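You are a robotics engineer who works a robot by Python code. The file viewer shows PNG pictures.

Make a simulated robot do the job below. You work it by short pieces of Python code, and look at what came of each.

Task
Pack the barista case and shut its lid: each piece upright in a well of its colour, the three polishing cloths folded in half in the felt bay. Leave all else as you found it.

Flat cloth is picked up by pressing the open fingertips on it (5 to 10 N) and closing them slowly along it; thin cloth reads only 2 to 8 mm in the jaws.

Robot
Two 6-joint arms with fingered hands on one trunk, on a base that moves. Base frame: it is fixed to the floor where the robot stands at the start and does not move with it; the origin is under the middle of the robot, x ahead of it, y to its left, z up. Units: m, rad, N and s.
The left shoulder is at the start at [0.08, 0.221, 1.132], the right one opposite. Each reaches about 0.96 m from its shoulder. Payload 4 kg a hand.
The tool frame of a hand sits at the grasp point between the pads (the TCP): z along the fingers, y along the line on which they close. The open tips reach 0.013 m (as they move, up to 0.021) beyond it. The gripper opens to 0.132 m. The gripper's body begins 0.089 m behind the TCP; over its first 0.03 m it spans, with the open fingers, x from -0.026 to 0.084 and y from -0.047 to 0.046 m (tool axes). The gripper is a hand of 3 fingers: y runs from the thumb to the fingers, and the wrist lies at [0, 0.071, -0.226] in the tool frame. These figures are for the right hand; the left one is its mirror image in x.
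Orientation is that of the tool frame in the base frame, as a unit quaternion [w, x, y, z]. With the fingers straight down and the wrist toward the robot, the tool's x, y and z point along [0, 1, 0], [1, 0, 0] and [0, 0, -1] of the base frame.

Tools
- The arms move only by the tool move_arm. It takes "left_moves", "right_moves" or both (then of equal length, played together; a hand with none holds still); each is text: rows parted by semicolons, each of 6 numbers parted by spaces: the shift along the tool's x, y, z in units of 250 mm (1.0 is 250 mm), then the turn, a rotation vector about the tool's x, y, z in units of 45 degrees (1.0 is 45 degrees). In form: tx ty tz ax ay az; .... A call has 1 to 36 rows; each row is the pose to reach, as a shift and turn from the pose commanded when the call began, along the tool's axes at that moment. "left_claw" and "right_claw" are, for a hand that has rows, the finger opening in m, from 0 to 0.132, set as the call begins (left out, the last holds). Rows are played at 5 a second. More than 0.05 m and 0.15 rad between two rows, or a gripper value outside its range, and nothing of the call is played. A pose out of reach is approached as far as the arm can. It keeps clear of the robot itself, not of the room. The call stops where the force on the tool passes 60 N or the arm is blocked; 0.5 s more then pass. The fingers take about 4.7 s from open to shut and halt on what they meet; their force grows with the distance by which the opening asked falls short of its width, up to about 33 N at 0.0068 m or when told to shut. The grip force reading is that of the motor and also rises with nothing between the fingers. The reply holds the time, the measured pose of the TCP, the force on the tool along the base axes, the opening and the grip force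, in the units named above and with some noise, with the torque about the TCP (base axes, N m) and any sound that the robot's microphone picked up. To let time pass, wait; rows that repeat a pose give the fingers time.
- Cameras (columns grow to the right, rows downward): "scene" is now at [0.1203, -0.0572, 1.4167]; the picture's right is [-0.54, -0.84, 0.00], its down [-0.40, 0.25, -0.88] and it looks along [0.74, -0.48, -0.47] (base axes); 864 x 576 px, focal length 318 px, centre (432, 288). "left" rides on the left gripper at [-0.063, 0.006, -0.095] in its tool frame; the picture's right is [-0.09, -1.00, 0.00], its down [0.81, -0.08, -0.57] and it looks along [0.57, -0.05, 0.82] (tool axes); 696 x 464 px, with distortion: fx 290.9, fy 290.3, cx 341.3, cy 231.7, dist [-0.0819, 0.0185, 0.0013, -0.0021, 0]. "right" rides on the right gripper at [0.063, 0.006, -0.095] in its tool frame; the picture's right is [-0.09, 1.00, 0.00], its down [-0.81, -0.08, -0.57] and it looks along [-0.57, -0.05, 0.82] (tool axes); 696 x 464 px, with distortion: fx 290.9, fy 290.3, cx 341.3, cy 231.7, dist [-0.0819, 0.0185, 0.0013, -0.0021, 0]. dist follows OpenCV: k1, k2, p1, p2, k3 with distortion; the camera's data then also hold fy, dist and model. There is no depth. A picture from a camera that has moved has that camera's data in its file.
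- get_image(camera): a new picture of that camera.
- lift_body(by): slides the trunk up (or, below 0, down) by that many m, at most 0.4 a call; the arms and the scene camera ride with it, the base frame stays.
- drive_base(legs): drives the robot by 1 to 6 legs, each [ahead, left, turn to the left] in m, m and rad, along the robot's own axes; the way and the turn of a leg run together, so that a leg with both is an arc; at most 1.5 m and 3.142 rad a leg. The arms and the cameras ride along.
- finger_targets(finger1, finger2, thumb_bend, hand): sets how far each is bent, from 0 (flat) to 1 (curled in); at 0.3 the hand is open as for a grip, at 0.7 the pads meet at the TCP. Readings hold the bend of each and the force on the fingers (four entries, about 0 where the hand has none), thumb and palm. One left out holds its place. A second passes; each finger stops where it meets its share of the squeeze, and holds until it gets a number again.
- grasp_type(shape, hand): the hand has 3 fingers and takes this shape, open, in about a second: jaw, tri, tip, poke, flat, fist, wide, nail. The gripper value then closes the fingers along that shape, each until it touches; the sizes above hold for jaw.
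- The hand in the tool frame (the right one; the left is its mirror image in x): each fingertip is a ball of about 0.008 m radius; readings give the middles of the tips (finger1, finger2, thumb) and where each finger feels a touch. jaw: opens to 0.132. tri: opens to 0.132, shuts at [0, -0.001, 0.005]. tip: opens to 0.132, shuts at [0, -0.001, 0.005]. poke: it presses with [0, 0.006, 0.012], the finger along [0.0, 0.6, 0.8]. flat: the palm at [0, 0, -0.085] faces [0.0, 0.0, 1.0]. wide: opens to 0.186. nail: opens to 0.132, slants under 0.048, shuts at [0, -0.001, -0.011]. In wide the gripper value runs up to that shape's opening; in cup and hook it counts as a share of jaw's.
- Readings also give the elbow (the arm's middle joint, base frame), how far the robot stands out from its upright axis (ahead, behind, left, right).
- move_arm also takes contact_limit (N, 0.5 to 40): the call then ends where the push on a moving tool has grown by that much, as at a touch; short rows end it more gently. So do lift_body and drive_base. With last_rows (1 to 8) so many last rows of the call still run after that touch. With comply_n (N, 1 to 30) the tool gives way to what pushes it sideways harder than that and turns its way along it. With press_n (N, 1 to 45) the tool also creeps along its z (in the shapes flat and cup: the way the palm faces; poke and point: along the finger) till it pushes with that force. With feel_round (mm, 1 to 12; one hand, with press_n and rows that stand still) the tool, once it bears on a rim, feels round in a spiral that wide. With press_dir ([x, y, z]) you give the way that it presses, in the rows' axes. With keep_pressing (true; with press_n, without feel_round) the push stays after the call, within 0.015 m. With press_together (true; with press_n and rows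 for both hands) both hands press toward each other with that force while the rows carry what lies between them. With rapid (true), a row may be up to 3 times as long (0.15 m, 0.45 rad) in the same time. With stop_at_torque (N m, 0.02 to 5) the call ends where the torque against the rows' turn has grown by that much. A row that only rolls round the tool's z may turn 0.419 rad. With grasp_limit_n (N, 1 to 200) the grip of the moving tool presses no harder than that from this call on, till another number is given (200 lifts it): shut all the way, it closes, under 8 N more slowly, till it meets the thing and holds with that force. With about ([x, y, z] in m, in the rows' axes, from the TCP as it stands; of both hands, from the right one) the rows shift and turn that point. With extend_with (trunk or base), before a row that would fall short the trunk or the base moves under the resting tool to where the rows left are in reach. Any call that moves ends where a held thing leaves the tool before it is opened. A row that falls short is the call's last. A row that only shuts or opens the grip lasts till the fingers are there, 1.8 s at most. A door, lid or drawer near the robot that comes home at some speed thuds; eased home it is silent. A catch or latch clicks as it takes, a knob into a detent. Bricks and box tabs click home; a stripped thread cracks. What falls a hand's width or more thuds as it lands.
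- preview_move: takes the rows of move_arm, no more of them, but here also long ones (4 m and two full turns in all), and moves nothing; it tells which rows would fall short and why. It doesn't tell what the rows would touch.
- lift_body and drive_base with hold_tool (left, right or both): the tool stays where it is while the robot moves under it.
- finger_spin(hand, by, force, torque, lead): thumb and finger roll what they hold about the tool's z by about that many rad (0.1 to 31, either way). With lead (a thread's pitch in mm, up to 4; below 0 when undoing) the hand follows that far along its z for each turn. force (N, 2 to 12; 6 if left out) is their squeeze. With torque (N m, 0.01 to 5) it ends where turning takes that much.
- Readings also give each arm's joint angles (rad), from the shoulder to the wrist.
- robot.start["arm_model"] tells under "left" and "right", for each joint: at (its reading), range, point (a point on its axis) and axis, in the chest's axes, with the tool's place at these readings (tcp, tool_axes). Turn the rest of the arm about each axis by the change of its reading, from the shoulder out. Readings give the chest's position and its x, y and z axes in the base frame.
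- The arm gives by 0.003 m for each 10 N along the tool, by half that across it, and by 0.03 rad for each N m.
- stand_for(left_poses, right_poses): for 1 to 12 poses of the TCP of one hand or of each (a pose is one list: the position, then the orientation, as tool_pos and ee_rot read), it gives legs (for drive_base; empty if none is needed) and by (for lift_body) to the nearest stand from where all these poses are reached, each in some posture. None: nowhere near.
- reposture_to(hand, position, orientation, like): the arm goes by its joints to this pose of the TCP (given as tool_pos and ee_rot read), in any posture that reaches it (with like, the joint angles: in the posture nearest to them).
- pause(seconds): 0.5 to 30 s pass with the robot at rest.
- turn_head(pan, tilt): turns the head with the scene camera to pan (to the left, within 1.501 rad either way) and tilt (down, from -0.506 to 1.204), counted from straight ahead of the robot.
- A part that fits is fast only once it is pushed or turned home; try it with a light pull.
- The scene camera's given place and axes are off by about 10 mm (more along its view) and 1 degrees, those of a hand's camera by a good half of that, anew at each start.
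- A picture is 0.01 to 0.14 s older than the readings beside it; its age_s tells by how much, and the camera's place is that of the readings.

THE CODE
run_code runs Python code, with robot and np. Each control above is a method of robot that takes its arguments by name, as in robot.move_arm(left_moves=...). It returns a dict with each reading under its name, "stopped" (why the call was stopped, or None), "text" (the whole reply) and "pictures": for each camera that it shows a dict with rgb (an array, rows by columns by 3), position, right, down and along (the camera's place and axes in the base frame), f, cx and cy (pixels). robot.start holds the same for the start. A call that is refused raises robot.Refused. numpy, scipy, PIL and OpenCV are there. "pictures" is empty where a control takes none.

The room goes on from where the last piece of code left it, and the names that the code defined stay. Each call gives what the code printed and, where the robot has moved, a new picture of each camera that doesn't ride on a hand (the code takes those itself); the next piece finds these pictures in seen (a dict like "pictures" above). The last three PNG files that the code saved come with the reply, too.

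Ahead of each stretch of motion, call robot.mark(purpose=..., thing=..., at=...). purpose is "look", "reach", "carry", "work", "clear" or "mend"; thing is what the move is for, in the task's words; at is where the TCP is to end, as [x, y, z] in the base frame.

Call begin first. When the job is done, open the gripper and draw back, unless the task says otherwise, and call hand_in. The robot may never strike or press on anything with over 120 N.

Request:
begin()

```text
The code runs in /workdir/runs/start0.
t: 0.0
left_tool_pos: [0.2818, 0.4277, 0.5783]
left_ee_rot: [-0.004, 0.685, 0.685, 0.248]
left_wrist_force: [0.0, 0.0, 0.0]
left_ft_torque: [0.0, 0.0, 0.0]
left_grip_width: 0.1319
left_grip_force: 0.0
left_shape: jaw
left_bend: [0.3, 0.3, 0.3]
left_finger forces: [0.0, 0.1, 0.0, 0.0, 0.0, 0.1]
left_fingertips: [[-0.0121, 0.074, 0.0052], [0.012, 0.0737, 0.005], [-0.0001, -0.0754, 0.0042]]
left_joint angles: [0.578, -0.408, 0.0, 2.169, -0.483, -1.866, -0.572]
left_elbow: [-0.015, 0.158, 0.773]
right_tool_pos: [0.2344, -0.3426, 1.1924]
right_ee_rot: [0.002, 0.706, 0.708, 0.0]
right_wrist_force: [0.0, 0.0, 0.0]
right_ft_torque: [0.0, 0.0, 0.0]
right_grip_width: 0.1319
right_grip_force: 0.1
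right_shape: jaw
right_bend: [0.3, 0.3, 0.3]
right_finger forces: [0.1, 0.1, 0.0, 0.1, 0.1, 0.0]
right_fingertips: [[0.0121, 0.0745, 0.0053], [-0.0123, 0.0744, 0.0042], [-0.0004, -0.0754, 0.0037]]
right_joint angles: [0.496, 1.379, 0.0, 2.239, 0.347, 2.012, -0.241]
right_elbow: [0.41, -0.4, 1.098]
trunk travel left (down, up): [-0.385, 0.455]
robot x, y, heading: [-0.0018, -0.0, -0.003]
stands out: [0.49, 0.29, 0.45, 0.47]
chest position: [0.0018, -0.0007, 1.132]
chest axes: [[1.0, 0.0, -0.0016], [0.0, 1.0, 0.0006], [0.0016, -0.0006, 1.0]]
head pan, tilt: [-0.571, 0.489]
at 0 s; pictures: scene
```

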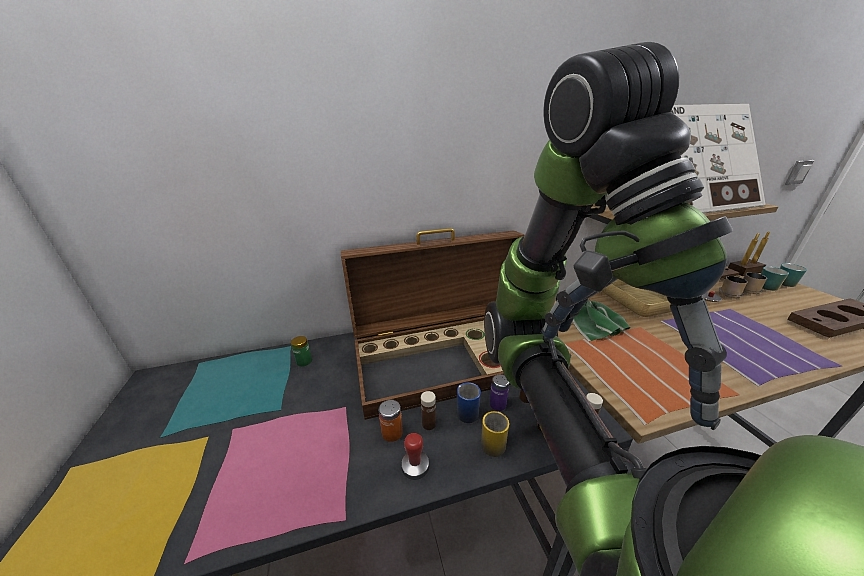

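```python
import numpy as np, cv2, json
from PIL import Image
print(robot.start.keys())
for k,v in robot.start.items():
    if k not in ('pictures','text'): print(k, v)
p=robot.start['pictures']['scene']
print({k:v for k,v in p.items() if k!='rgb'})
im=Image.fromarray(p['rgb'])
im.crop((300,200,660,500)).resize((1440,1200),Image.LANCZOS).save('a.png')
print([m for m in dir(robot) if not m.startswith('_')])
```

```text
dict_keys(['stopped', 'text', 't', 'left_tool_pos', 'left_ee_rot', 'left_wrist_force', 'left_ft_torque', 'left_grip_width', 'left_grip_force', 'left_shape', 'left_bend', 'left_finger forces', 'left_fingertips', 'left_joint angles', 'left_elbow', 'right_tool_pos', 'right_ee_rot', 'right_wrist_force', 'right_ft_torque', 'right_grip_width', 'right_grip_force', 'right_shape', 'right_bend', 'right_finger forces', 'right_fingertips', 'right_joint angles', 'right_elbow', 'trunk travel left (down, up)', 'robot x, y, heading', 'stands out', 'chest position', 'chest axes', 'head pan, tilt', 'pictures', 'arm_model'])
stopped None
t 0.0
left_tool_pos [0.2818, 0.4277, 0.5783]
left_ee_rot [-0.004, 0.685, 0.685, 0.248]
left_wrist_force [0.0, 0.0, 0.0]
left_ft_torque [0.0, 0.0, 0.0]
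left_grip_width 0.1319
left_grip_force 0.0
left_shape jaw
left_bend [0.3, 0.3, 0.3]
left_finger forces [0.0, 0.1, 0.0, 0.0, 0.0, 0.1]
left_fingertips [[-0.0121, 0.074, 0.0052], [0.012, 0.0737, 0.005], [-0.0001, -0.0754, 0.0042]]
left_joint angles [0.578, -0.408, 0.0, 2.169, -0.483, -1.866, -0.572]
left_elbow [-0.015, 0.158, 0.773]
right_tool_pos [0.2344, -0.3426, 1.1924]
right_ee_rot [0.002, 0.706, 0.708, 0.0]
right_wrist_force [0.0, 0.0, 0.0]
right_ft_torque [0.0, 0.0, 0.0]
right_grip_width 0.1319
right_grip_force 0.1
right_shape jaw
right_bend [0.3, 0.3, 0.3]
right_finger forces [0.1, 0.1, 0.0, 0.1, 0.1, 0.0]
right_fingertips [[0.0121, 0.0745, 0.0053], [-0.0123, 0.0744, 0.0042], [-0.0004, -0.0754, 0.0037]]
right_joint angles [0.496, 1.379, 0.0, 2.239, 0.347, 2.012, -0.241]
right_elbow [0.41, -0.4, 1.098]
trunk travel left (down, up) [-0.385, 0.455]
robot x, y, heading [-0.0018, -0.0, -0.003]
stands out [0.49, 0.29, 0.45, 0.47]
chest position [0.0018, -0.0007, 1.132]
chest axes [[1.0, 0.0, -0.0016], [0.0, 1.0, 0.0006], [0.0016, -0.0006, 1.0]]
head pan, tilt [-0.571, 0.489]
arm_model {'left': {'at': [0.5784, -0.40823, 0.0, 2.16892, -0.48293, -1.86523, -0.57247], 'range': [[-1.8675, 1.8675], [-1.15192, 2.16421], [0.0, 0.0], [0.03491, 2.56563], [-2.86234, 2.86234], [-2.00713, 2.00713], [-3.00197, 3.00197]], 'point': [[0.078, 0.2216, 0.1037], [0.0782, 0.2215, 0.0001], [0.0409, 0.197, -0.1032], [-0.0167, 0.159, -0.3592], [0.0793, 0.2216, -0.3757], [0.2705, 0.3465, -0.3316], [0.2462, 0.3677, -0.3938]], 'axis': [[-0.0016, 0.0006, 1.0], [0.5466, -0.8374, 0.0014], [0.0, 0.0, 0.0], [0.5466, -0.8374, 0.0014], [-0.822, -0.5369, -0.1897], [0.5582, -0.694, -0.4548], [0.3462, -0.3033, 0.8878]], 'slides': [False, False, False, False, False, False, False], 'tcp': [0.2799, 0.4284, -0.5532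], 'tool_axes': [[-0.0609, 0.9371, 0.3438], [0.9397, -0.0624, 0.3362], [0.3365, 0.3436, -0.8768]]}, 'right': {'at': [0.4962, 1.37846, 0.0, 2.23908, 0.34732, 2.01254, -0.24155], 'range': [[-1.8675, 1.8675], [-1.15192, 2.16421], [0.0, 0.0], [0.03491, 2.56563], [-2.86234, 2.86234], [-2.00713, 2.00713], [-3.00197, 3.00197]], 'point': [[0.078, -0.2201, 0.104], [0.0782, -0.2202, 0.0004], [0.1753, -0.2727, -0.0209], [0.4083, -0.3989, -0.0334], [0.3937, -0.391, 0.0812], [0.2996, -0.3401, 0.2878], [0.255, -0.3405, 0.2338]], 'axis': [[0.0016, -0.0006, -1.0], [-0.4761, -0.8794, -0.0002], [0.0, 0.0, 0.0], [-0.4761, -0.8794, -0.0002], [-0.4044, 0.2187, 0.8881], [-0.1818, -0.9708, 0.1563], [-0.6374, -0.0047, -0.7705]], 'slides': [False, False, False, False, False, False, False], 'tcp': [0.2305, -0.3412, 0.0617], 'tool_axes': [[-0.0026, 1.0, -0.0039], [1.0, 0.0027, 0.007], [0.007, -0.0039, -1.0]]}}
{'position': array([ 0.1203, -0.0572,  1.4167]), 'right': array([-5.398e-01, -8.418e-01,  4.000e-04]), 'down': array([-0.3966,  0.254 , -0.8821]), 'along': array([ 0.7425, -0.4764, -0.471 ]), 'f': 317.5, 'cx': 432.0, 'cy': 288.0, 'age_s': 0.117}
['Refused', 'start']
at 0 s; pictures: a.png
```

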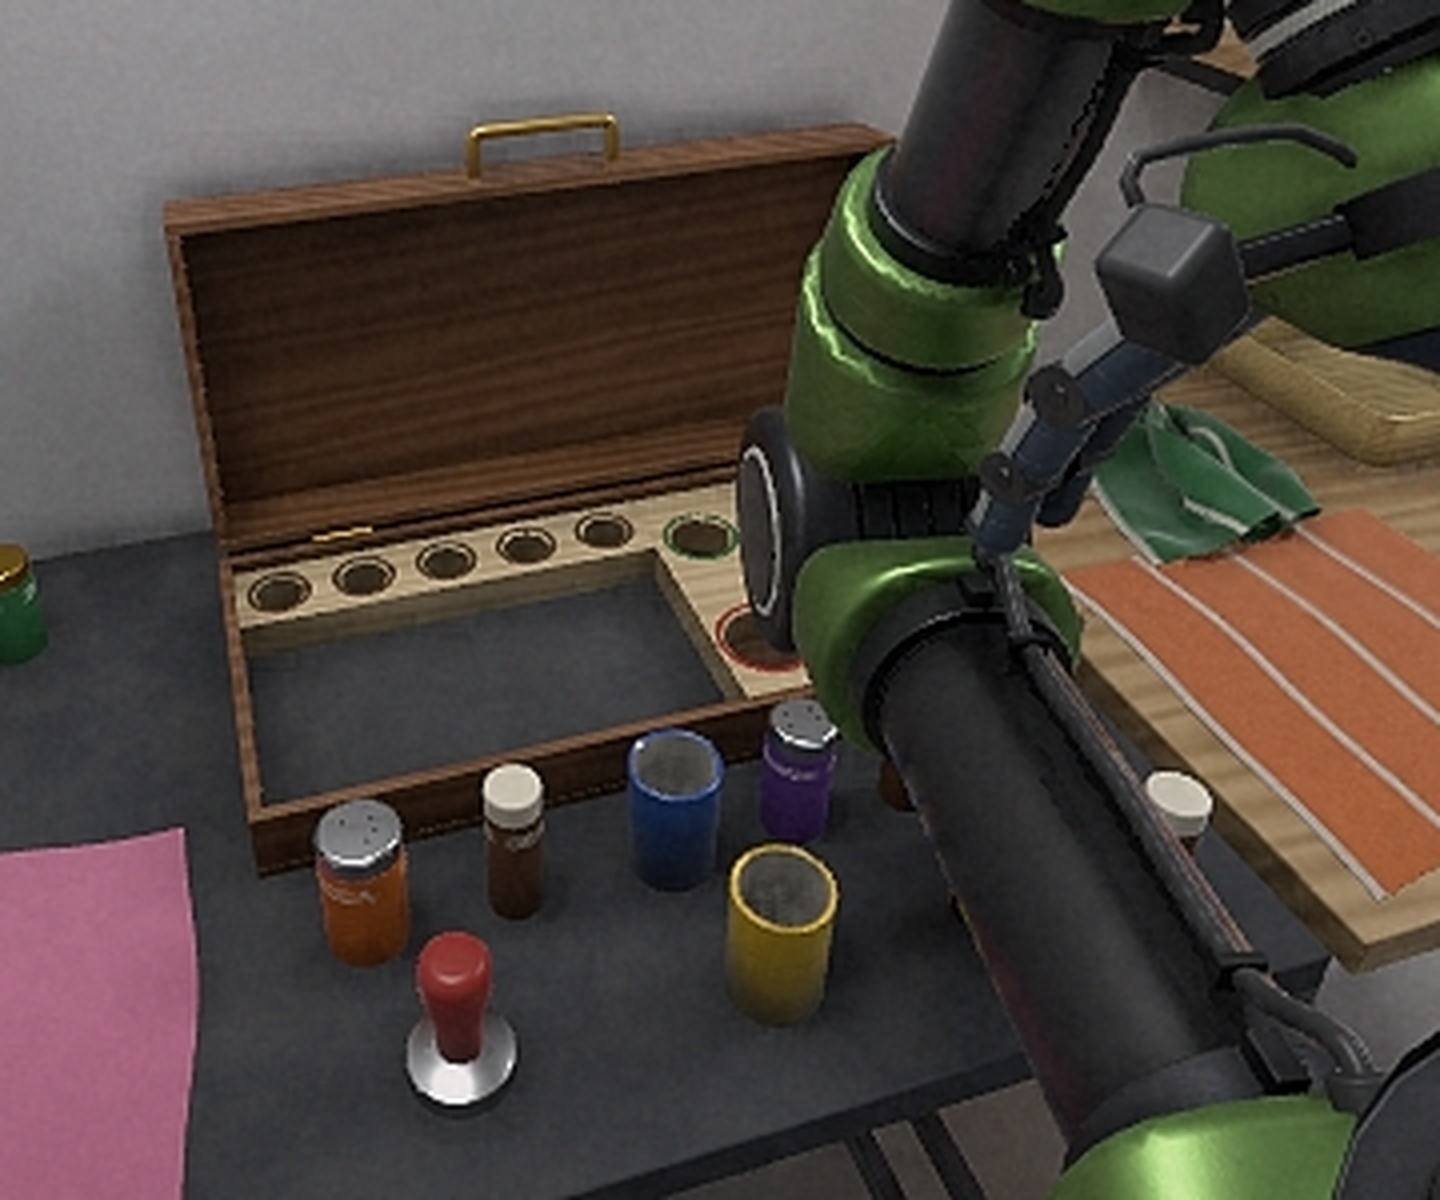

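```python
r=robot.get_image(camera='right'); print(r['text']); pr0=r['pictures']['right']; print({k:v for k,v in pr0.items() if k!='rgb'})
Image.fromarray(pr0['rgb']).resize((1392,928),Image.LANCZOS).save('r.png')
r=robot.get_image(camera='left'); pl0=r['pictures']['left']; print({k:v for k,v in pl0.items() if k!='rgb'})
Image.fromarray(pl0['rgb']).resize((1392,928),Image.LANCZOS).save('l.png')
ps0=p
Image.fromarray(p['rgb']).resize((1728,1152),Image.LANCZOS).save('s.png')
```

```text
taken
{'position': array([ 0.2393, -0.2798,  1.2868]), 'right': array([ 0.9958, -0.0915,  0.0047]), 'down': array([-0.0774, -0.8129,  0.5772]), 'along': array([-0.049 , -0.5752, -0.8166]), 'f': 290.9, 'cx': 341.3, 'cy': 231.7, 'fy': 290.3, 'dist': array([-0.0819,  0.0185,  0.0013, -0.0021,  0.    ]), 'model': 'radial', 'age_s': 0.113}
{'position': array([0.2607, 0.3347, 0.6426]), 'right': array([-0.931 , -0.023 , -0.3642]), 'down': array([-0.3116,  0.57  ,  0.7603]), 'along': array([ 0.19  ,  0.8213, -0.5379]), 'f': 290.9, 'cx': 341.3, 'cy': 231.7, 'fy': 290.3, 'dist': array([-0.0819,  0.0185,  0.0013, -0.0021,  0.    ]), 'model': 'radial', 'age_s': 0.087}
at 0 s; pictures: r.png, l.png, s.png
```

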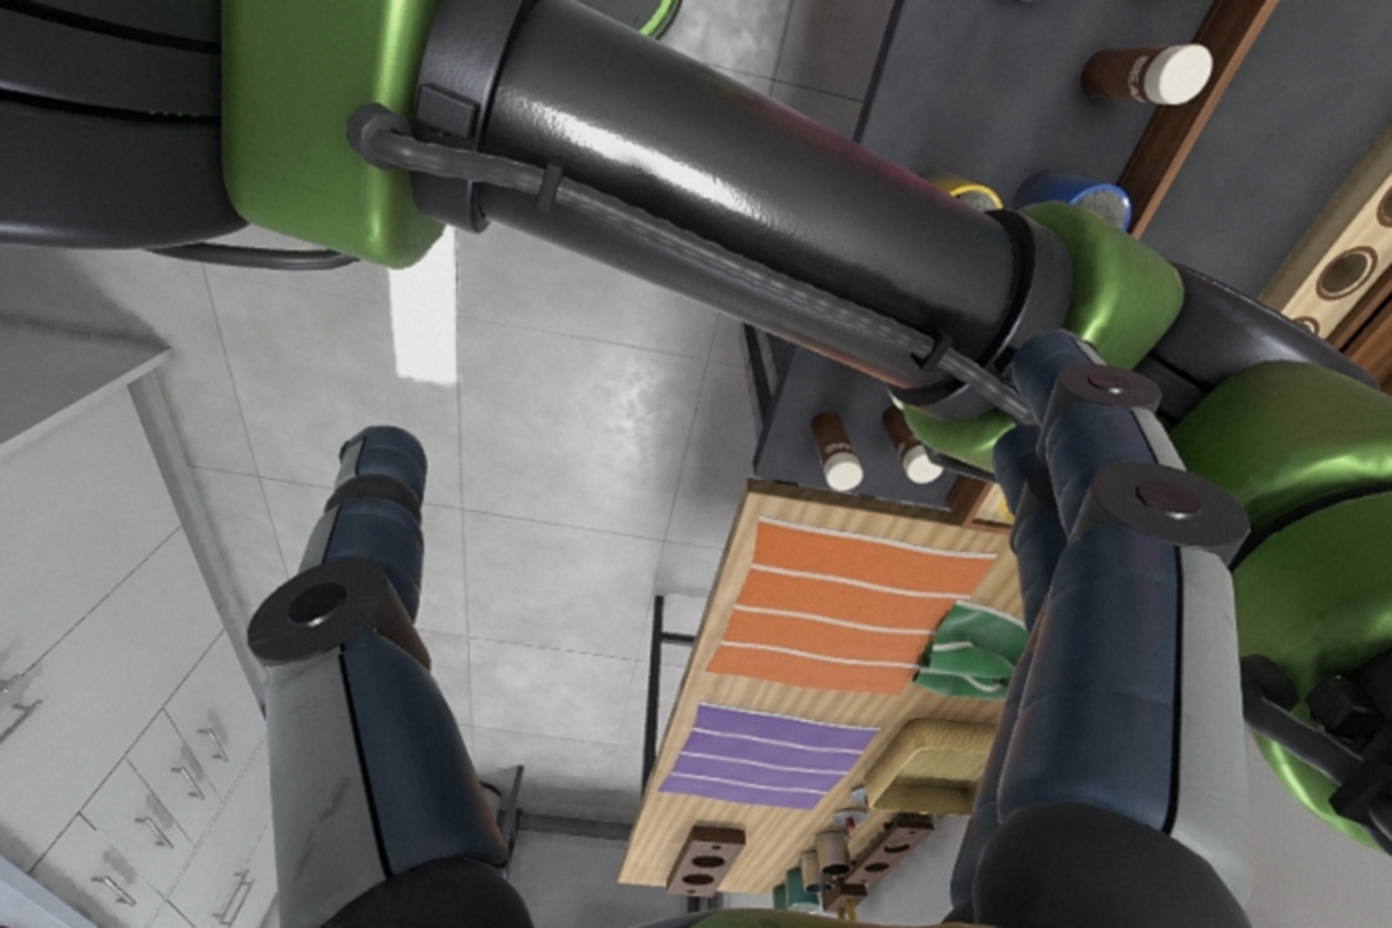

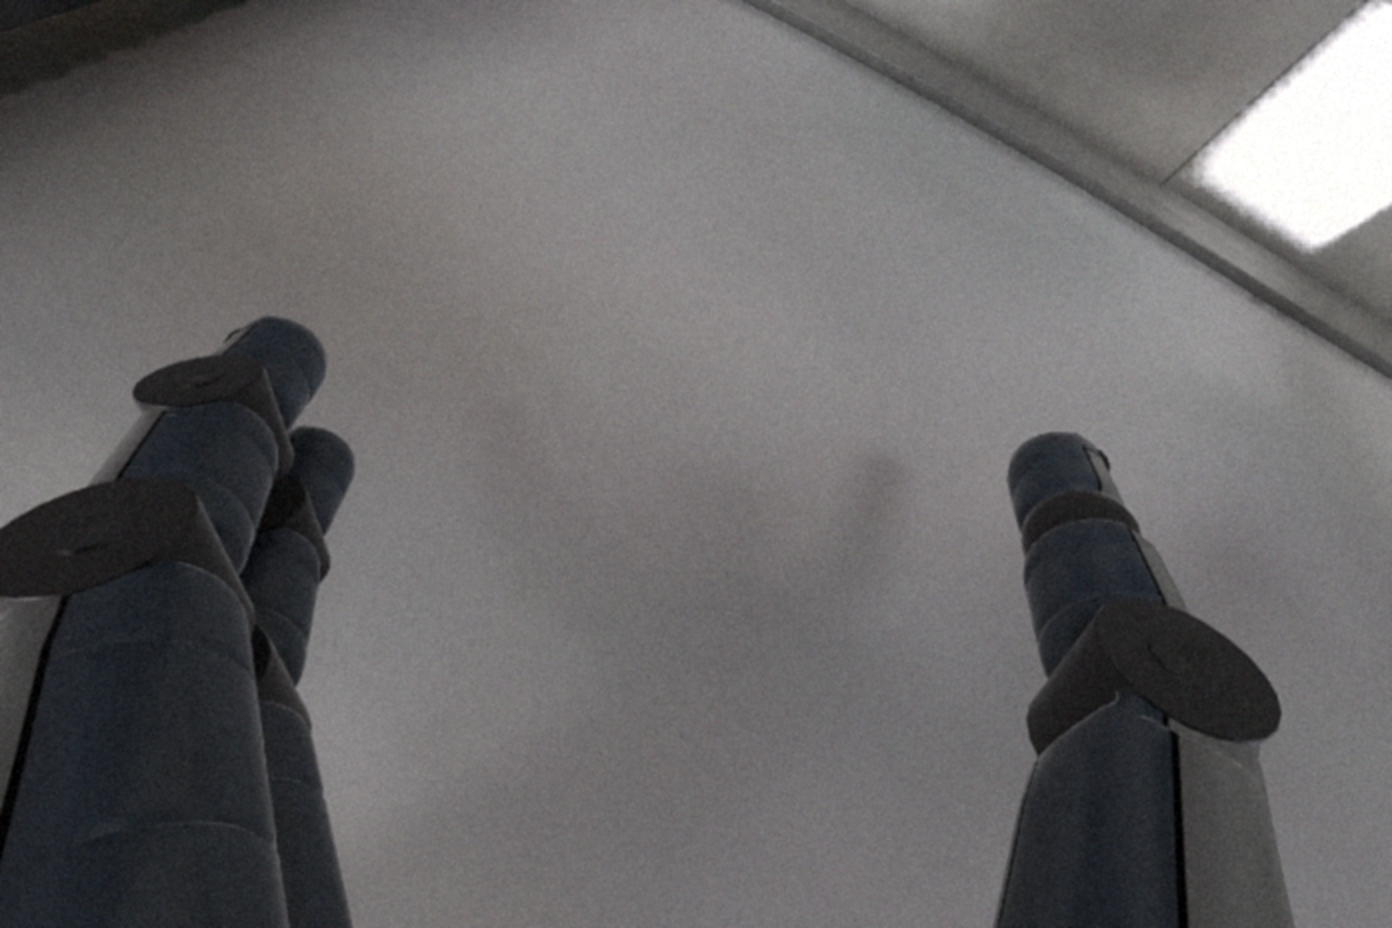

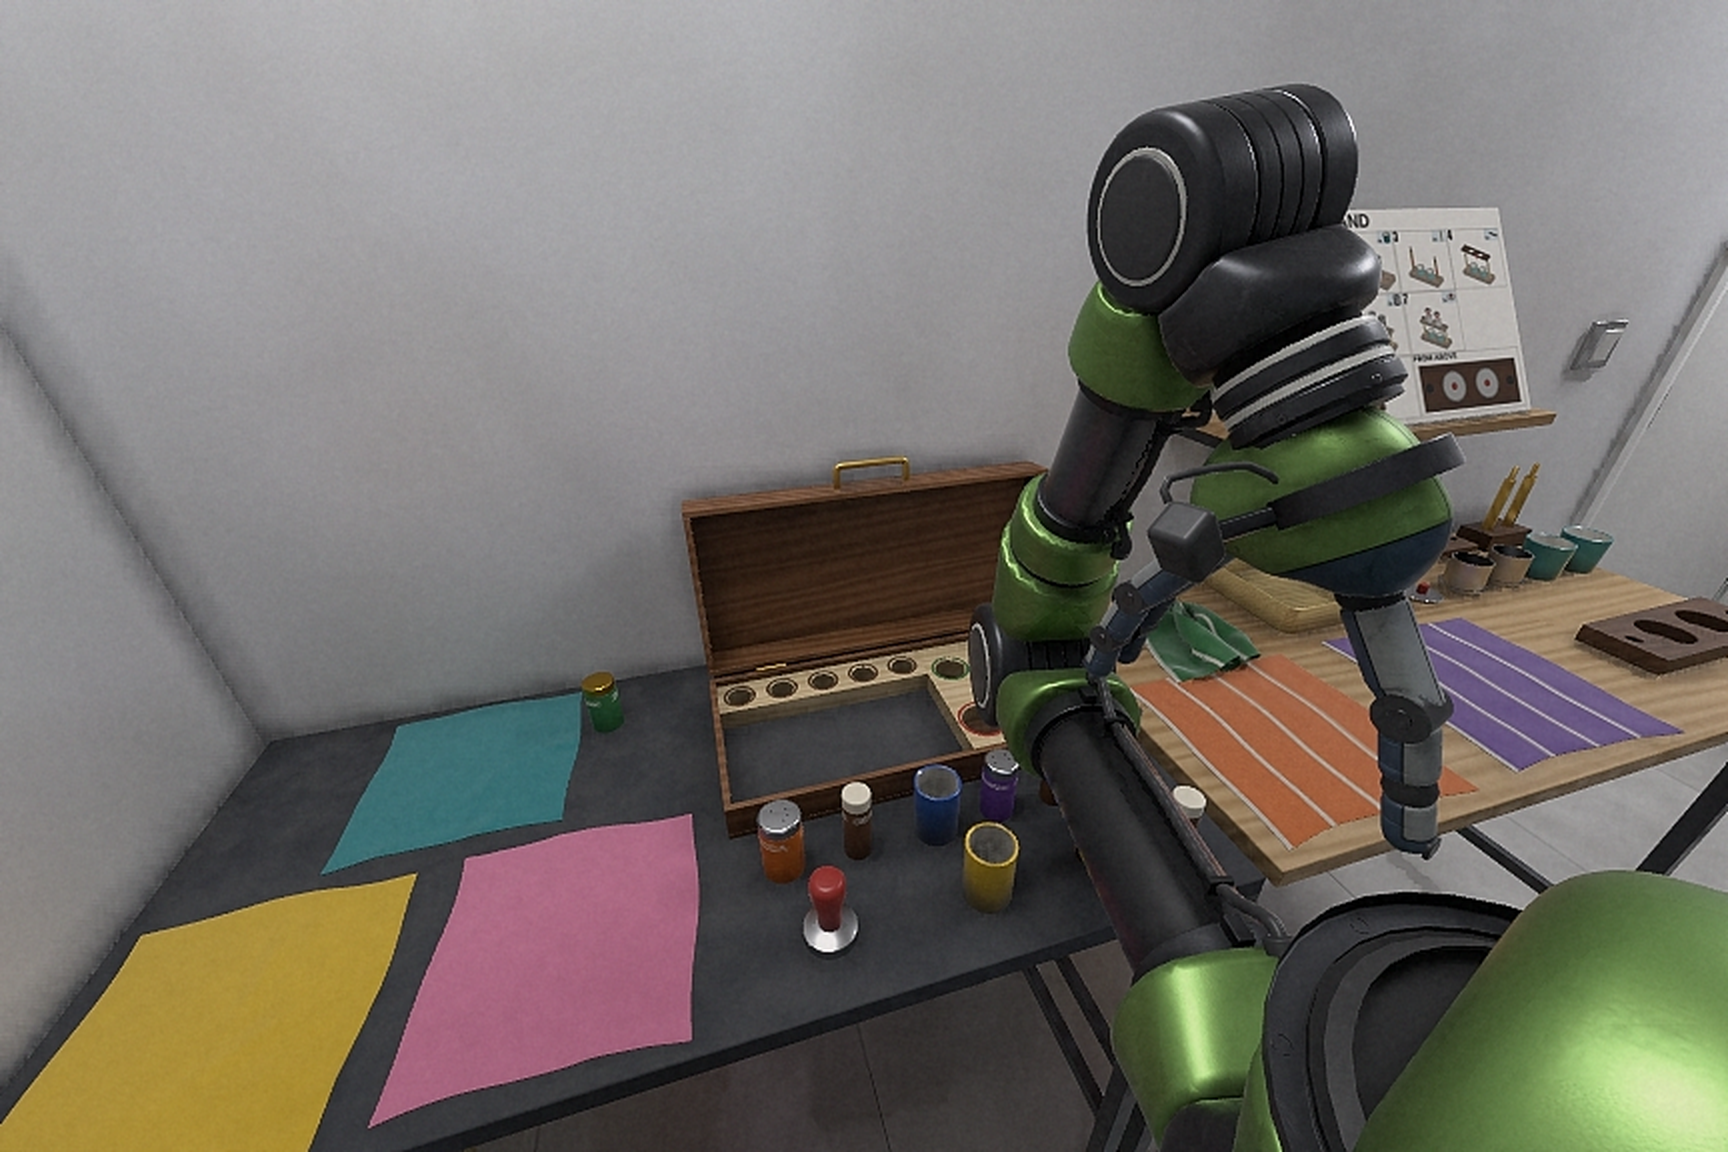

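```python
from scipy.spatial.transform import Rotation as Rot, Slerp
np.set_printoptions(precision=4,suppress=True,linewidth=160)
def camR(p):
    R=np.array([p['right'],p['down'],p['along']],float).T
    u,s,vt=np.linalg.svd(R); return u@vt
def Kof(p): return np.array([[p['f'],0,p['cx']],[0,p.get('fy',p['f']),p['cy']],[0,0,1.]])
def ray(p,u,v):
    if 'dist' in p:
        x=cv2.undistortPointsIter(np.array([[[u,v]]],float),Kof(p),np.array(p['dist'],float),None,None,(3,50,1e-9))[0,0]
    else: x=[(u-p['cx'])/p['f'],(v-p['cy'])/p['f']]
    d=camR(p)@np.array([x[0],x[1],1.]); return np.array(p['position'],float),d/np.linalg.norm(d)
def onz(p,u,v,z):
    o,d=ray(p,u,v); return o+d*(z-o[2])/d[2]
def proj(p,X):
    X=np.atleast_2d(np.array(X,float)); c=(X-np.array(p['position']))@camR(p)
    x=c[:,0]/c[:,2]; y=c[:,1]/c[:,2]
    if 'dist' in p:
        k1,k2,p1,p2,k3=p['dist']; r2=x*x+y*y; s=1+k1*r2+k2*r2*r2
        x,y=x*s+2*p1*x*y+p2*(r2+2*x*x), y*s+p1*(r2+2*y*y)+2*p2*x*y
    return np.stack([x*p['f']+p['cx'],y*p.get('fy',p['f'])+p['cy']],1)
def tri(obs):
    A=np.zeros((3,3));b=np.zeros(3);rs=[]
    for p,u,v in obs:
        o,d=ray(p,u,v);M=np.eye(3)-np.outer(d,d);A+=M;b+=M@o;rs.append((o,M))
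    X=np.linalg.solve(A,b); return X,[round(float(np.linalg.norm(M@(X-o))),4) for o,M in rs]
print('cap',tri([(ps0,856/2,795/2),(pr0,1183/2,73/2)]))
print('cap2',tri([(ps0,1189/2,798/2),(pr0,845/2,475/2)]))
print('orange corner',tri([(ps0,1293/2,850/2),(pr0,759/2,518/2)]))
print('purple corner',tri([(ps0,1520/2,770/2),(pr0,698/2,704/2)]))
print('purple corner',tri([(ps0,1682/2,733/2),(pr0,659/2,792/2)]))
print('wood corner',tri([(ps0,1281/2,872/2),(pr0,748/2,490/2)]))
for z in (0.72,0.75,0.78,0.8):
    print(z)
    for n,(u,v) in dict(edge1=(400,1150),edge2=(1110,928),back1=(271,742),back2=(700,667),left=(0,1095),caseFL=(730,838),pink1=(692,815),pink2=(692,1040),pink3=(369,1128),pink4=(466,858)).items():
        print('  ',n,onz(ps0,u/2,v/2,z))
```

```text
cap (array([ 0.513 , -0.2981,  0.9244]), [0.003, 0.003])
cap2 (array([ 0.3278, -0.5475,  0.9448]), [0.0105, 0.0105])
orange corner (array([ 0.2737, -0.6929,  0.8264]), [0.0144, 0.0144])
purple corner (array([ 0.1818, -1.1722,  0.7478]), [0.0167, 0.0167])
purple corner (array([ 0.0675, -1.6139,  0.6853]), [0.0144, 0.0144])
wood corner (array([ 0.2632, -0.6447,  0.837 ]), [0.0131, 0.0131])
0.72
   edge1 [0.5478 0.1451 0.72  ]
   edge2 [ 0.3478 -0.5375  0.72  ]
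   back1 [1.2547 0.3161 0.72  ]
   back2 [ 1.0823 -0.3167  0.72  ]
   left [0.7938 0.4549 0.72  ]
   caseFL [ 0.6983 -0.219   0.72  ]
   pink1 [ 0.7617 -0.1897  0.72  ]
   pink2 [ 0.4943 -0.0964  0.72  ]
   pink3 [0.5809 0.1682 0.72  ]
   pink4 [0.8507 0.0752 0.72  ]
0.75
   edge1 [0.5294 0.1364 0.75  ]
   edge2 [ 0.338  -0.5168  0.75  ]
   back1 [1.2058 0.3001 0.75  ]
   back2 [ 1.0409 -0.3055  0.75  ]
   left [0.7648 0.4329 0.75  ]
   caseFL [ 0.6734 -0.212   0.75  ]
   pink1 [ 0.7341 -0.184   0.75  ]
   pink2 [ 0.4782 -0.0947  0.75  ]
   pink3 [0.561  0.1585 0.75  ]
   pink4 [0.8192 0.0695 0.75  ]
0.78
   edge1 [0.511  0.1276 0.78  ]
   edge2 [ 0.3282 -0.4961  0.78  ]
   back1 [1.157 0.284 0.78 ]
   back2 [ 0.9995 -0.2944  0.78  ]
   left [0.7358 0.4108 0.78  ]
   caseFL [ 0.6485 -0.2051  0.78  ]
   pink1 [ 0.7065 -0.1783  0.78  ]
   pink2 [ 0.4621 -0.093   0.78  ]
   pink3 [0.5412 0.1488 0.78  ]
   pink4 [0.7878 0.0638 0.78  ]
0.8
   edge1 [0.4987 0.1218 0.8   ]
   edge2 [ 0.3217 -0.4823  0.8   ]
   back1 [1.1244 0.2733 0.8   ]
   back2 [ 0.9719 -0.2869  0.8   ]
   left [0.7165 0.3961 0.8   ]
   caseFL [ 0.6319 -0.2004  0.8   ]
   pink1 [ 0.6881 -0.1745  0.8   ]
   pink2 [ 0.4513 -0.0919  0.8   ]
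   pink3 [0.528  0.1423 0.8   ]
   pink4 [0.7668 0.06   0.8   ]
at 0 s; pictures: none, as the robot has not moved
```

```python
from scipy.optimize import least_squares
AM=robot.start['arm_model']
def fk(hand,q,full=False):
    m=AM[hand]; R=np.eye(3); t=np.zeros(3); pts=[]
    for i in range(7):
        ax=np.array(m['axis'][i]); pt=np.array(m['point'][i]); pts.append(R@pt+t)
        if np.linalg.norm(ax)<.5: continue
        ax=ax/np.linalg.norm(ax)
        th=q[i]-m['at'][i]; K=np.array([[0,-ax[2],ax[1]],[ax[2],0,-ax[0]],[-ax[1],ax[0],0]])
        Ri=np.eye(3)+np.sin(th)*K+(1-np.cos(th))*K@K
        t=R@(pt-Ri@pt)+t; R=R@Ri
    P=R@np.array(m['tcp'])+t; Rt=R@np.array(m['tool_axes']).T
    return (P,Rt,np.array(pts)) if full else (P,Rt)
def q2R(q): return Rot.from_quat([q[1],q[2],q[3],q[0]]).as_matrix()
def R2q(R):
    x,y,z,w=Rot.from_matrix(R).as_quat(); return [float(w),float(x),float(y),float(z)]
for h in('left','right'):
    P,Rt=fk(h,AM[h]['at']); print(P,Rt,q2R(robot.start[h+'_ee_rot']),sep='\n')
    P,Rt,pts=fk(h,[0]*7,True); print('zero',P,Rt,pts,sep='\n')
IDX=[0,1,3,4,5,6]
def ik(hand,P,R,q0):
    rg=np.array(AM[hand]['range'])[IDX]
    def f(x):
        q=np.zeros(7);q[IDX]=x;p,r=fk(hand,q)
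        return np.r_[p-P,0.2*Rot.from_matrix(r@R.T).as_rotvec()]
    x0=np.clip(np.array(q0)[IDX],rg[:,0]+1e-4,rg[:,1]-1e-4)
    s=least_squares(f,x0,bounds=(rg[:,0],rg[:,1]),max_nfev=40)
    q=np.zeros(7);q[IDX]=s.x
    return q,float(np.linalg.norm(s.fun))
print(robot.preview_move(right_moves="0 0.4 0.4 0 0 0"))
```

```text
[ 0.2799  0.4284 -0.5532]
[[-0.0609  0.9397  0.3365]
 [ 0.9371 -0.0624  0.3436]
 [ 0.3438  0.3362 -0.8768]]
[[-0.0615  0.9405  0.3343]
 [ 0.9365 -0.0615  0.3453]
 [ 0.3453  0.3343 -0.877 ]]
zero
[ 0.1704  0.2209 -0.935 ]
[[ 0.      0.765   0.644 ]
 [ 1.      0.0003 -0.0006]
 [-0.0008  0.6439 -0.7651]]
[[ 0.078   0.2216  0.1037]
 [ 0.0782  0.2215  0.0001]
 [ 0.0783  0.2214 -0.1124]
 [ 0.1167  0.2213 -0.3748]
 [ 0.079   0.2212 -0.4842]
 [ 0.0793  0.2211 -0.7168]
 [ 0.0793  0.221  -0.7869]]
[ 0.2305 -0.3412  0.0617]
[[-0.0026  1.      0.007 ]
 [ 1.      0.0027 -0.0039]
 [-0.0039  0.007  -1.    ]]
[[-0.0028  1.      0.0028]
 [ 1.      0.0028 -0.0028]
 [-0.0028  0.0028 -1.    ]]
zero
[ 0.1707 -0.2208 -0.9347]
[[ 0.      0.765   0.6441]
 [ 1.      0.0005 -0.0005]
 [-0.0006  0.6441 -0.765 ]]
[[ 0.078  -0.2201  0.104 ]
 [ 0.0782 -0.2202  0.0004]
 [ 0.0784 -0.2202 -0.112 ]
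 [ 0.1168 -0.2204 -0.3745]
 [ 0.079  -0.2205 -0.484 ]
 [ 0.0794 -0.2206 -0.7166]
 [ 0.0796 -0.2207 -0.7867]]
{'stopped': None, 'text': 'right hand would fall short: row 1 (row 1: joint 5 at its end (1 is at the shoulder); short by 0.141 m and 0.0 rad; no clear posture reaches the last pose from here; it does with the base 0.1 m ahead and 0.0 to the left and the trunk moved by -0.15; with extend_with the robot looks for a place from which the rows are in reach)\nright fingertips at the last pose, as now bent (base frame): [[0.408, -0.33, 1.089], [0.408, -0.354, 1.089], [0.259, -0.342, 1.089]]', 'right hand would fall short': 'row 1 (row 1: joint 5 at its end (1 is at the shoulder); short by 0.141 m and 0.0 rad; no clear posture reaches the last pose from here; it does with the base 0.1 m ahead and 0.0 to the left and the trunk moved by -0.15; with extend_with the robot looks for a place from which the rows are in reach)', 'right fingertips at the last pose, as now bent (base frame)': [[0.408, -0.33, 1.089], [0.408, -0.354, 1.089], [0.259, -0.342, 1.089]], 'pictures': {}}
at 0 s; pictures: scene
```

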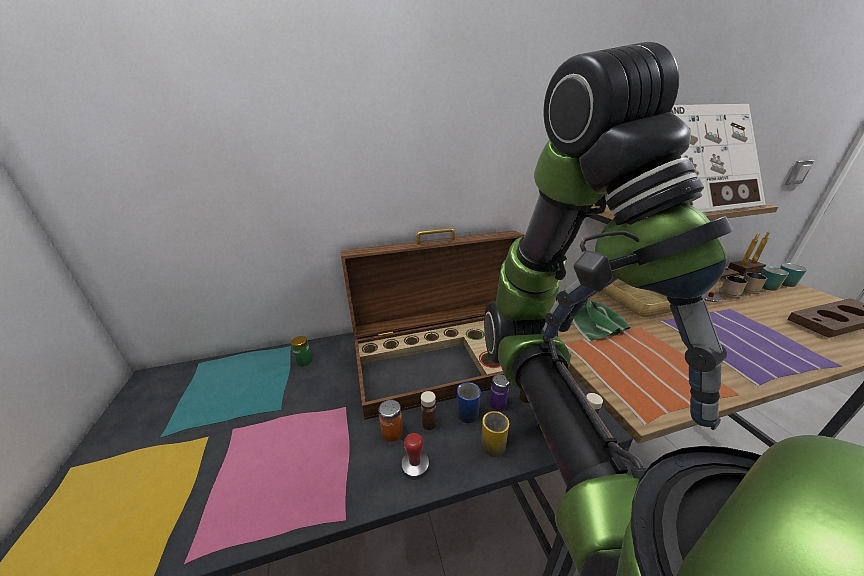

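```python
TH=np.radians(-16.4)
def Rz(a): return Rot.from_euler('z',a).as_matrix()
def T2B(a,b,z,th=None):
    return Rz(TH if th is None else th)@np.array([a,b,z],float)
def B2T(P): return np.array(P)@Rz(TH)
def Rdown(psi):
    y=np.array([np.cos(psi),np.sin(psi),0]);z=np.array([0,0,-1.]);return np.array([np.cross(y,z),y,z]).T
ZT=0.825
for n,(u,v,z) in dict(edge1=(400,1150,ZT),edge2=(1110,928,ZT),back1=(271,742,ZT),back2=(700,667,ZT),left=(0,1095,ZT),caseFL=(730,838,ZT),pink1=(692,815,ZT),pink2=(692,1040,ZT),pink3=(369,1128,ZT),pink4=(466,858,ZT),
   teal1=(582,694,ZT),teal2=(563,820,ZT),teal3=(321,873,ZT),teal4=(397,727,ZT),yel1=(417,874,ZT),yel4=(141,936,ZT),green=(607,723,ZT),w1=(738,696,ZT+.04),w5=(902,665,ZT+.04),wg=(950,668,ZT+.04),wr=(985,718,ZT+.04),orange=(784,867,ZT),tamper=(830,932,ZT),ycup=(988,893,ZT)).items():
    print(n,B2T(onz(ps0,u/2,v/2,z)))
def margin(hand,q):
    rg=np.array(AM[hand]['range'])[IDX]; x=q[IDX]; return np.minimum(x-rg[:,0],rg[:,1]-x).min()
def iks(hand,P,R):
    out=[]
    for s in ([0,.6,0,1.2,0,1,0],[0,.6,0,1.2,0,1,2],[0,.6,0,1.2,0,1,-2],[0,.6,0,1.2,2,-1,0],[0,.6,0,1.2,-2,-1,0],[0,.6,0,1.2,2,1,0],[0,.6,0,1.2,-2,1,0]):
        q,e=ik(hand,P,R,s)
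        if e<1e-3 and not any(np.abs(q-o).max()<.05 for o in out): out.append(q)
    return out
for h in (1.35,):
  for P in ([.45,-.2,.91],[.72,-.1,.91]):
    for psi in range(-180,180,30):
        print(h,P,psi,[np.round(q[IDX],2).tolist() for q in iks('right',np.array(P)-[0,0,h],Rdown(np.radians(psi)))])
```

```text
edge1 [0.4313 0.2464 0.825 ]
edge2 [ 0.4321 -0.3576  0.825 ]
back1 [0.9663 0.5553 0.825 ]
back2 [ 0.9776 -0.0017  0.825 ]
left [0.5575 0.5578 0.825 ]
caseFL [ 0.6413 -0.0141  0.825 ]
pink1 [0.6859 0.0249 0.825 ]
pink2 [0.4456 0.0368 0.825 ]
pink3 [0.4527 0.2732 0.825 ]
pink4 [0.6949 0.2621 0.825 ]
teal1 [0.9581 0.1686 0.825 ]
teal2 [0.7201 0.1677 0.825 ]
teal3 [0.7172 0.4042 0.825 ]
teal4 [0.9529 0.4048 0.825 ]
yel1 [0.6875 0.3067 0.825 ]
yel4 [0.6854 0.5396 0.825 ]
green [0.8811 0.1295 0.825 ]
w1 [ 0.8382 -0.0486  0.865 ]
w5 [ 0.8429 -0.2866  0.865 ]
wg [ 0.8165 -0.351   0.865 ]
wr [ 0.7031 -0.3519  0.865 ]
orange [ 0.5877 -0.0656  0.825 ]
tamper [ 0.5043 -0.0958  0.825 ]
ycup [ 0.4993 -0.2605  0.825 ]
1.35 [0.45, -0.2, 0.91] -180 []
1.35 [0.45, -0.2, 0.91] -150 [[0.05, -0.08, 2.25, -2.79, 1.56, -0.46], [0.05, -0.08, 2.25, 0.36, -1.56, 2.68]]
1.35 [0.45, -0.2, 0.91] -120 [[0.12, -0.01, 2.18, -2.49, 1.79, -0.9], [0.12, -0.01, 2.18, 0.65, -1.79, 2.25]]
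1.35 [0.45, -0.2, 0.91] -90 []
1.35 [0.45, -0.2, 0.91] -60 []
1.35 [0.45, -0.2, 0.91] -30 []
1.35 [0.45, -0.2, 0.91] 0 []
1.35 [0.45, -0.2, 0.91] 30 []
1.35 [0.45, -0.2, 0.91] 60 []
1.35 [0.45, -0.2, 0.91] 90 []
1.35 [0.45, -0.2, 0.91] 120 [[-0.24, 0.01, 2.15, 2.45, 1.85, 0.98], [-0.24, 0.01, 2.15, -0.7, -1.85, -2.17]]
1.35 [0.45, -0.2, 0.91] 150 [[-0.18, -0.07, 2.24, 2.71, 1.6, 0.56], [-0.18, -0.07, 2.24, -0.43, -1.6, -2.58]]
1.35 [0.72, -0.1, 0.91] -180 [[-0.21, 0.61, 1.27, -0.14, -1.2, -2.93]]
1.35 [0.72, -0.1, 0.91] -150 [[-0.15, 0.62, 1.26, 0.26, -1.23, 2.76]]
1.35 [0.72, -0.1, 0.91] -120 [[-0.1, 0.69, 1.13, -2.58, 1.4, -0.92], [-0.1, 0.69, 1.13, 0.56, -1.4, 2.22]]
1.35 [0.72, -0.1, 0.91] -90 [[-0.08, 0.82, 0.9, -2.44, 1.64, -1.42], [-0.08, 0.82, 0.9, 0.7, -1.64, 1.73]]
1.35 [0.72, -0.1, 0.91] -60 [[-0.09, 1.02, 0.51, -2.5, 1.82, -1.94], [-0.09, 1.02, 0.52, 0.64, -1.82, 1.2]]
1.35 [0.72, -0.1, 0.91] -30 []
1.35 [0.72, -0.1, 0.91] 0 []
1.35 [0.72, -0.1, 0.91] 30 []
1.35 [0.72, -0.1, 0.91] 60 []
1.35 [0.72, -0.1, 0.91] 90 [[-0.29, 0.95, 0.66, 2.46, 1.78, 1.77], [-0.29, 0.95, 0.66, -0.68, -1.78, -1.37]]
1.35 [0.72, -0.1, 0.91] 120 [[-0.29, 0.78, 0.98, 2.47, 1.57, 1.27], [-0.29, 0.77, 0.98, -0.67, -1.57, -1.87]]
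1.35 [0.72, -0.1, 0.91] 150 [[-0.26, 0.66, 1.18, 2.66, 1.34, 0.77], [-0.26, 0.66, 1.18, -0.49, -1.34, -2.37]]
at 0 s; pictures: none, as the robot has not moved
```

```python
def stick(p,hand,q,chest,Rc,img,col=(255,0,0)):
    P,R,pts=fk(hand,q,True)
    pts=[pts[1],pts[3],pts[5],P-0.12*R[:,2],P]
    W=np.array([chest+Rc@x for x in pts])
    for i in range(len(W)-1):
        for s in np.linspace(0,1,12):
            X=W[i]*(1-s)+W[i+1]*s; d=(X-p['position'])@camR(p)[:,2]
            if d<0.05: continue
            uv=proj(p,X)[0]; cv2.circle(img,(int(uv[0]),int(uv[1])),int(p['f']*(0.055 if i<3 else .03)/d),col,1)
def fakecam(pos,pan,tilt):
    al=np.array([np.cos(pan)*np.cos(tilt),np.sin(pan)*np.cos(tilt),-np.sin(tilt)]);rt=np.array([np.sin(pan),-np.cos(pan),0]);
    return dict(position=np.array(pos),right=rt,along=al,down=np.cross(al,rt),f=317.5,cx=432,cy=288)
chest=np.array([0,0,1.41])
fc=fakecam([0.13,-0.05,1.67],-0.45,0.9)
img=np.full((576,864,3),255,np.uint8)
for poly in ([(0.432,.56),(0.975,.56),(0.975,-.58),(0.432,-.58)],[(0.641,-.014),(0.87,-.014),(0.87,-.55),(0.641,-.55)]):
    cv2.polylines(img,[proj(fc,[T2B(a,b,ZT) for a,b in poly]).astype(np.int32)],True,(0,0,0))
for (a,b,z),col in (((0.40,-0.66,1.08),(255,0,0)),((0.47,-0.56,1.08),(0,0,255))):
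    P=T2B(a,b,z); az=np.arctan2(P[1]+.22,P[0]-.08); R=Rdown(az+np.radians(150))
    s=iks('right',P-chest,R); print(P,np.degrees(az),s)
    stick(fc,'right',s[-1],chest,np.eye(3),img,col)
Image.fromarray(img).save('a.png')
for psi in (-150,150):
    print(iks('left',np.array([.45,.25,1.05])-chest,Rdown(np.radians(psi))))
```

```text
[ 0.1974 -0.7461  1.08  ] -77.4221409099732 [array([1.2739, 0.4795, 0.    , 1.8578, 2.764 , 1.7214, 0.4233]), array([ 1.2738,  0.4791,  0.    ,  1.8579, -0.3776, -1.7213, -2.7181])]
[ 0.2928 -0.6699  1.08  ] -64.69043632491281 [array([1.0446, 0.3946, 0.    , 2.004 , 2.7558, 1.7804, 0.4049]), array([ 1.0445,  0.3942,  0.    ,  2.0041, -0.3858, -1.7803, -2.7365])]
[array([-0.0217,  0.0611,  0.    ,  2.3795,  2.7913,  1.8052,  0.3499]), array([-0.0217,  0.0615,  0.    ,  2.3795, -0.3503, -1.8057, -2.7918])]
[array([ 0.2033,  0.0762,  0.    ,  2.3608, -2.6821,  1.8484, -0.464 ]), array([ 0.2034,  0.0766,  0.    ,  2.3607,  0.4595, -1.8488,  2.6777])]
at 0 s; pictures: a.png
```

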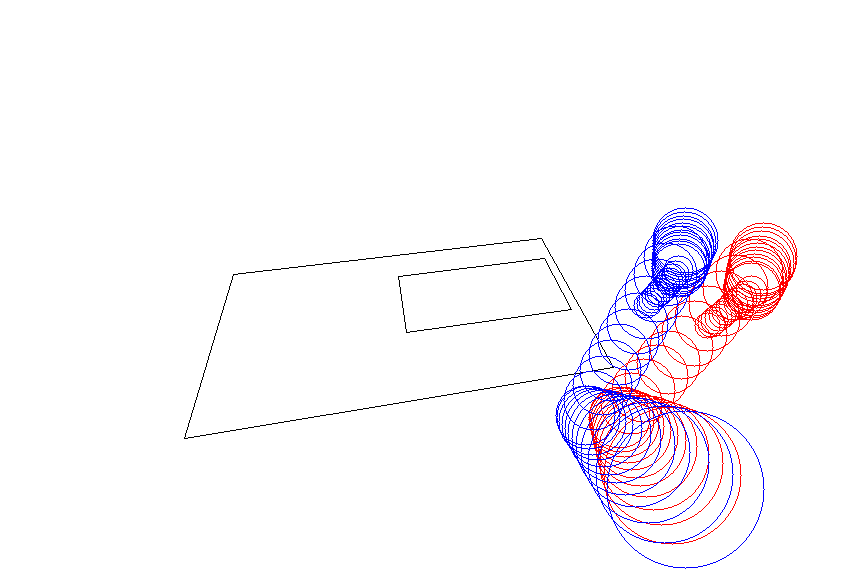

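```python
PICS={'s0':ps0,'r0':pr0}
def brief(r,hand='right'):
    print('t',r['t'],'stopped',r['stopped'])
    for h in ([hand] if hand!='both' else ['left','right']):
        print(h,'T',B2T(r[h+'_tool_pos']),'F',r[h+'_wrist_force'],'w',r[h+'_grip_width'],'gf',r[h+'_grip_force'],'q',r[h+'_joint angles'])
P=T2B(0.46,-0.57,1.08); az=np.arctan2(P[1]+.22,P[0]-.08); R=Rdown(az+np.radians(150))
q=[s for s in iks('right',P-chest,R) if s[5]<0][0]
robot.mark(purpose='reach',thing='brown bottle',at=P.tolist())
r=robot.lift_body(by=0.28); brief(r,'both')
r=robot.reposture_to(hand='right',position=P.tolist(),orientation=R2q(R),like=q.tolist()); print(r['text'])
robot.mark(purpose='look',thing='barista case, pieces and cloths',at=P.tolist())
r=robot.turn_head(pan=-0.35,tilt=0.92); LAST=r
def snap(cam,name,scale=2,save=None):
    p=robot.get_image(camera=cam)['pictures'][cam]; PICS[name]=p
    if save:
        im=Image.fromarray(p['rgb']); im.resize((int(im.width*scale),int(im.height*scale)),Image.LANCZOS).save(save)
    return p
p=snap('scene','s1',2,'s.png'); print({k:v for k,v in p.items() if k!='rgb'})
p=snap('right','r1',2,'r.png')
```

```text
t 4.0 stopped None
left T [0.1499 0.4901 0.8576] F [0.3, 0.0, -0.1] w 0.1319 gf 0.1 q [0.578, -0.408, 0.0, 2.168, -0.483, -1.864, -0.572]
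right T [ 0.3218 -0.262   1.4715] F [-0.3, 0.1, -0.6] w 0.1319 gf 0.1 q [0.494, 1.377, 0.0, 2.241, 0.346, 2.011, -0.241]
t: 11.0
left_tool_pos: [0.2822, 0.4273, 0.8585]
left_ee_rot: [-0.005, 0.686, 0.685, 0.247]
left_wrist_force: [0.3, 0.2, -0.4]
left_ft_torque: [0.0, 0.04, 0.02]
left_grip_width: 0.1319
left_grip_force: 0.1
left_shape: jaw
left_bend: [0.3, 0.3, 0.3]
left_finger forces: [0.0, 0.1, 0.0, 0.1, 0.1, 0.0]
left_fingertips: [[-0.0121, 0.074, 0.0052], [0.012, 0.0737, 0.005], [-0.0001, -0.0754, 0.0042]]
left_joint angles: [0.576, -0.407, 0.0, 2.168, -0.485, -1.868, -0.572]
left_elbow: [-0.015, 0.159, 1.052]
right_tool_pos: [0.2806, -0.6765, 1.0801]
right_ee_rot: [-0.001, 0.055, 0.998, 0.002]
right_wrist_force: [-0.3, -0.1, 0.5]
right_ft_torque: [0.04, -0.07, 0.0]
right_grip_width: 0.1319
right_grip_force: 0.0
right_shape: jaw
right_bend: [0.3, 0.3, 0.3]
right_finger forces: [0.0, 0.1, 0.0, 0.1, 0.0, 0.0]
right_fingertips: [[0.0121, 0.0745, 0.0053], [-0.0123, 0.0744, 0.0042], [-0.0004, -0.0754, 0.0037]]
right_joint angles: [1.077, 0.393, 0.0, 2.009, -0.382, -1.784, -2.74]
right_elbow: [0.165, -0.378, 1.08]
trunk travel left (down, up): [-0.665, 0.175]
robot x, y, heading: [-0.0018, -0.0, -0.003]
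stands out: [0.37, 0.29, 0.45, 0.76]
chest position: [0.0014, -0.0014, 1.4117]
chest axes: [[1.0, 0.0, -0.001], [0.0, 1.0, 0.001], [0.001, -0.001, 1.0]]
head pan, tilt: [-0.571, 0.489]
{'position': array([ 0.1101, -0.0305,  1.6553]), 'right': array([-0.3453, -0.9385, -0.0006]), 'down': array([-0.7471,  0.2753, -0.605 ]), 'along': array([ 0.568 , -0.2084, -0.7962]), 'f': 317.5, 'cx': 432.0, 'cy': 288.0, 'age_s': 0.091}
at 12 s; pictures: scene, s.png, r.png
```

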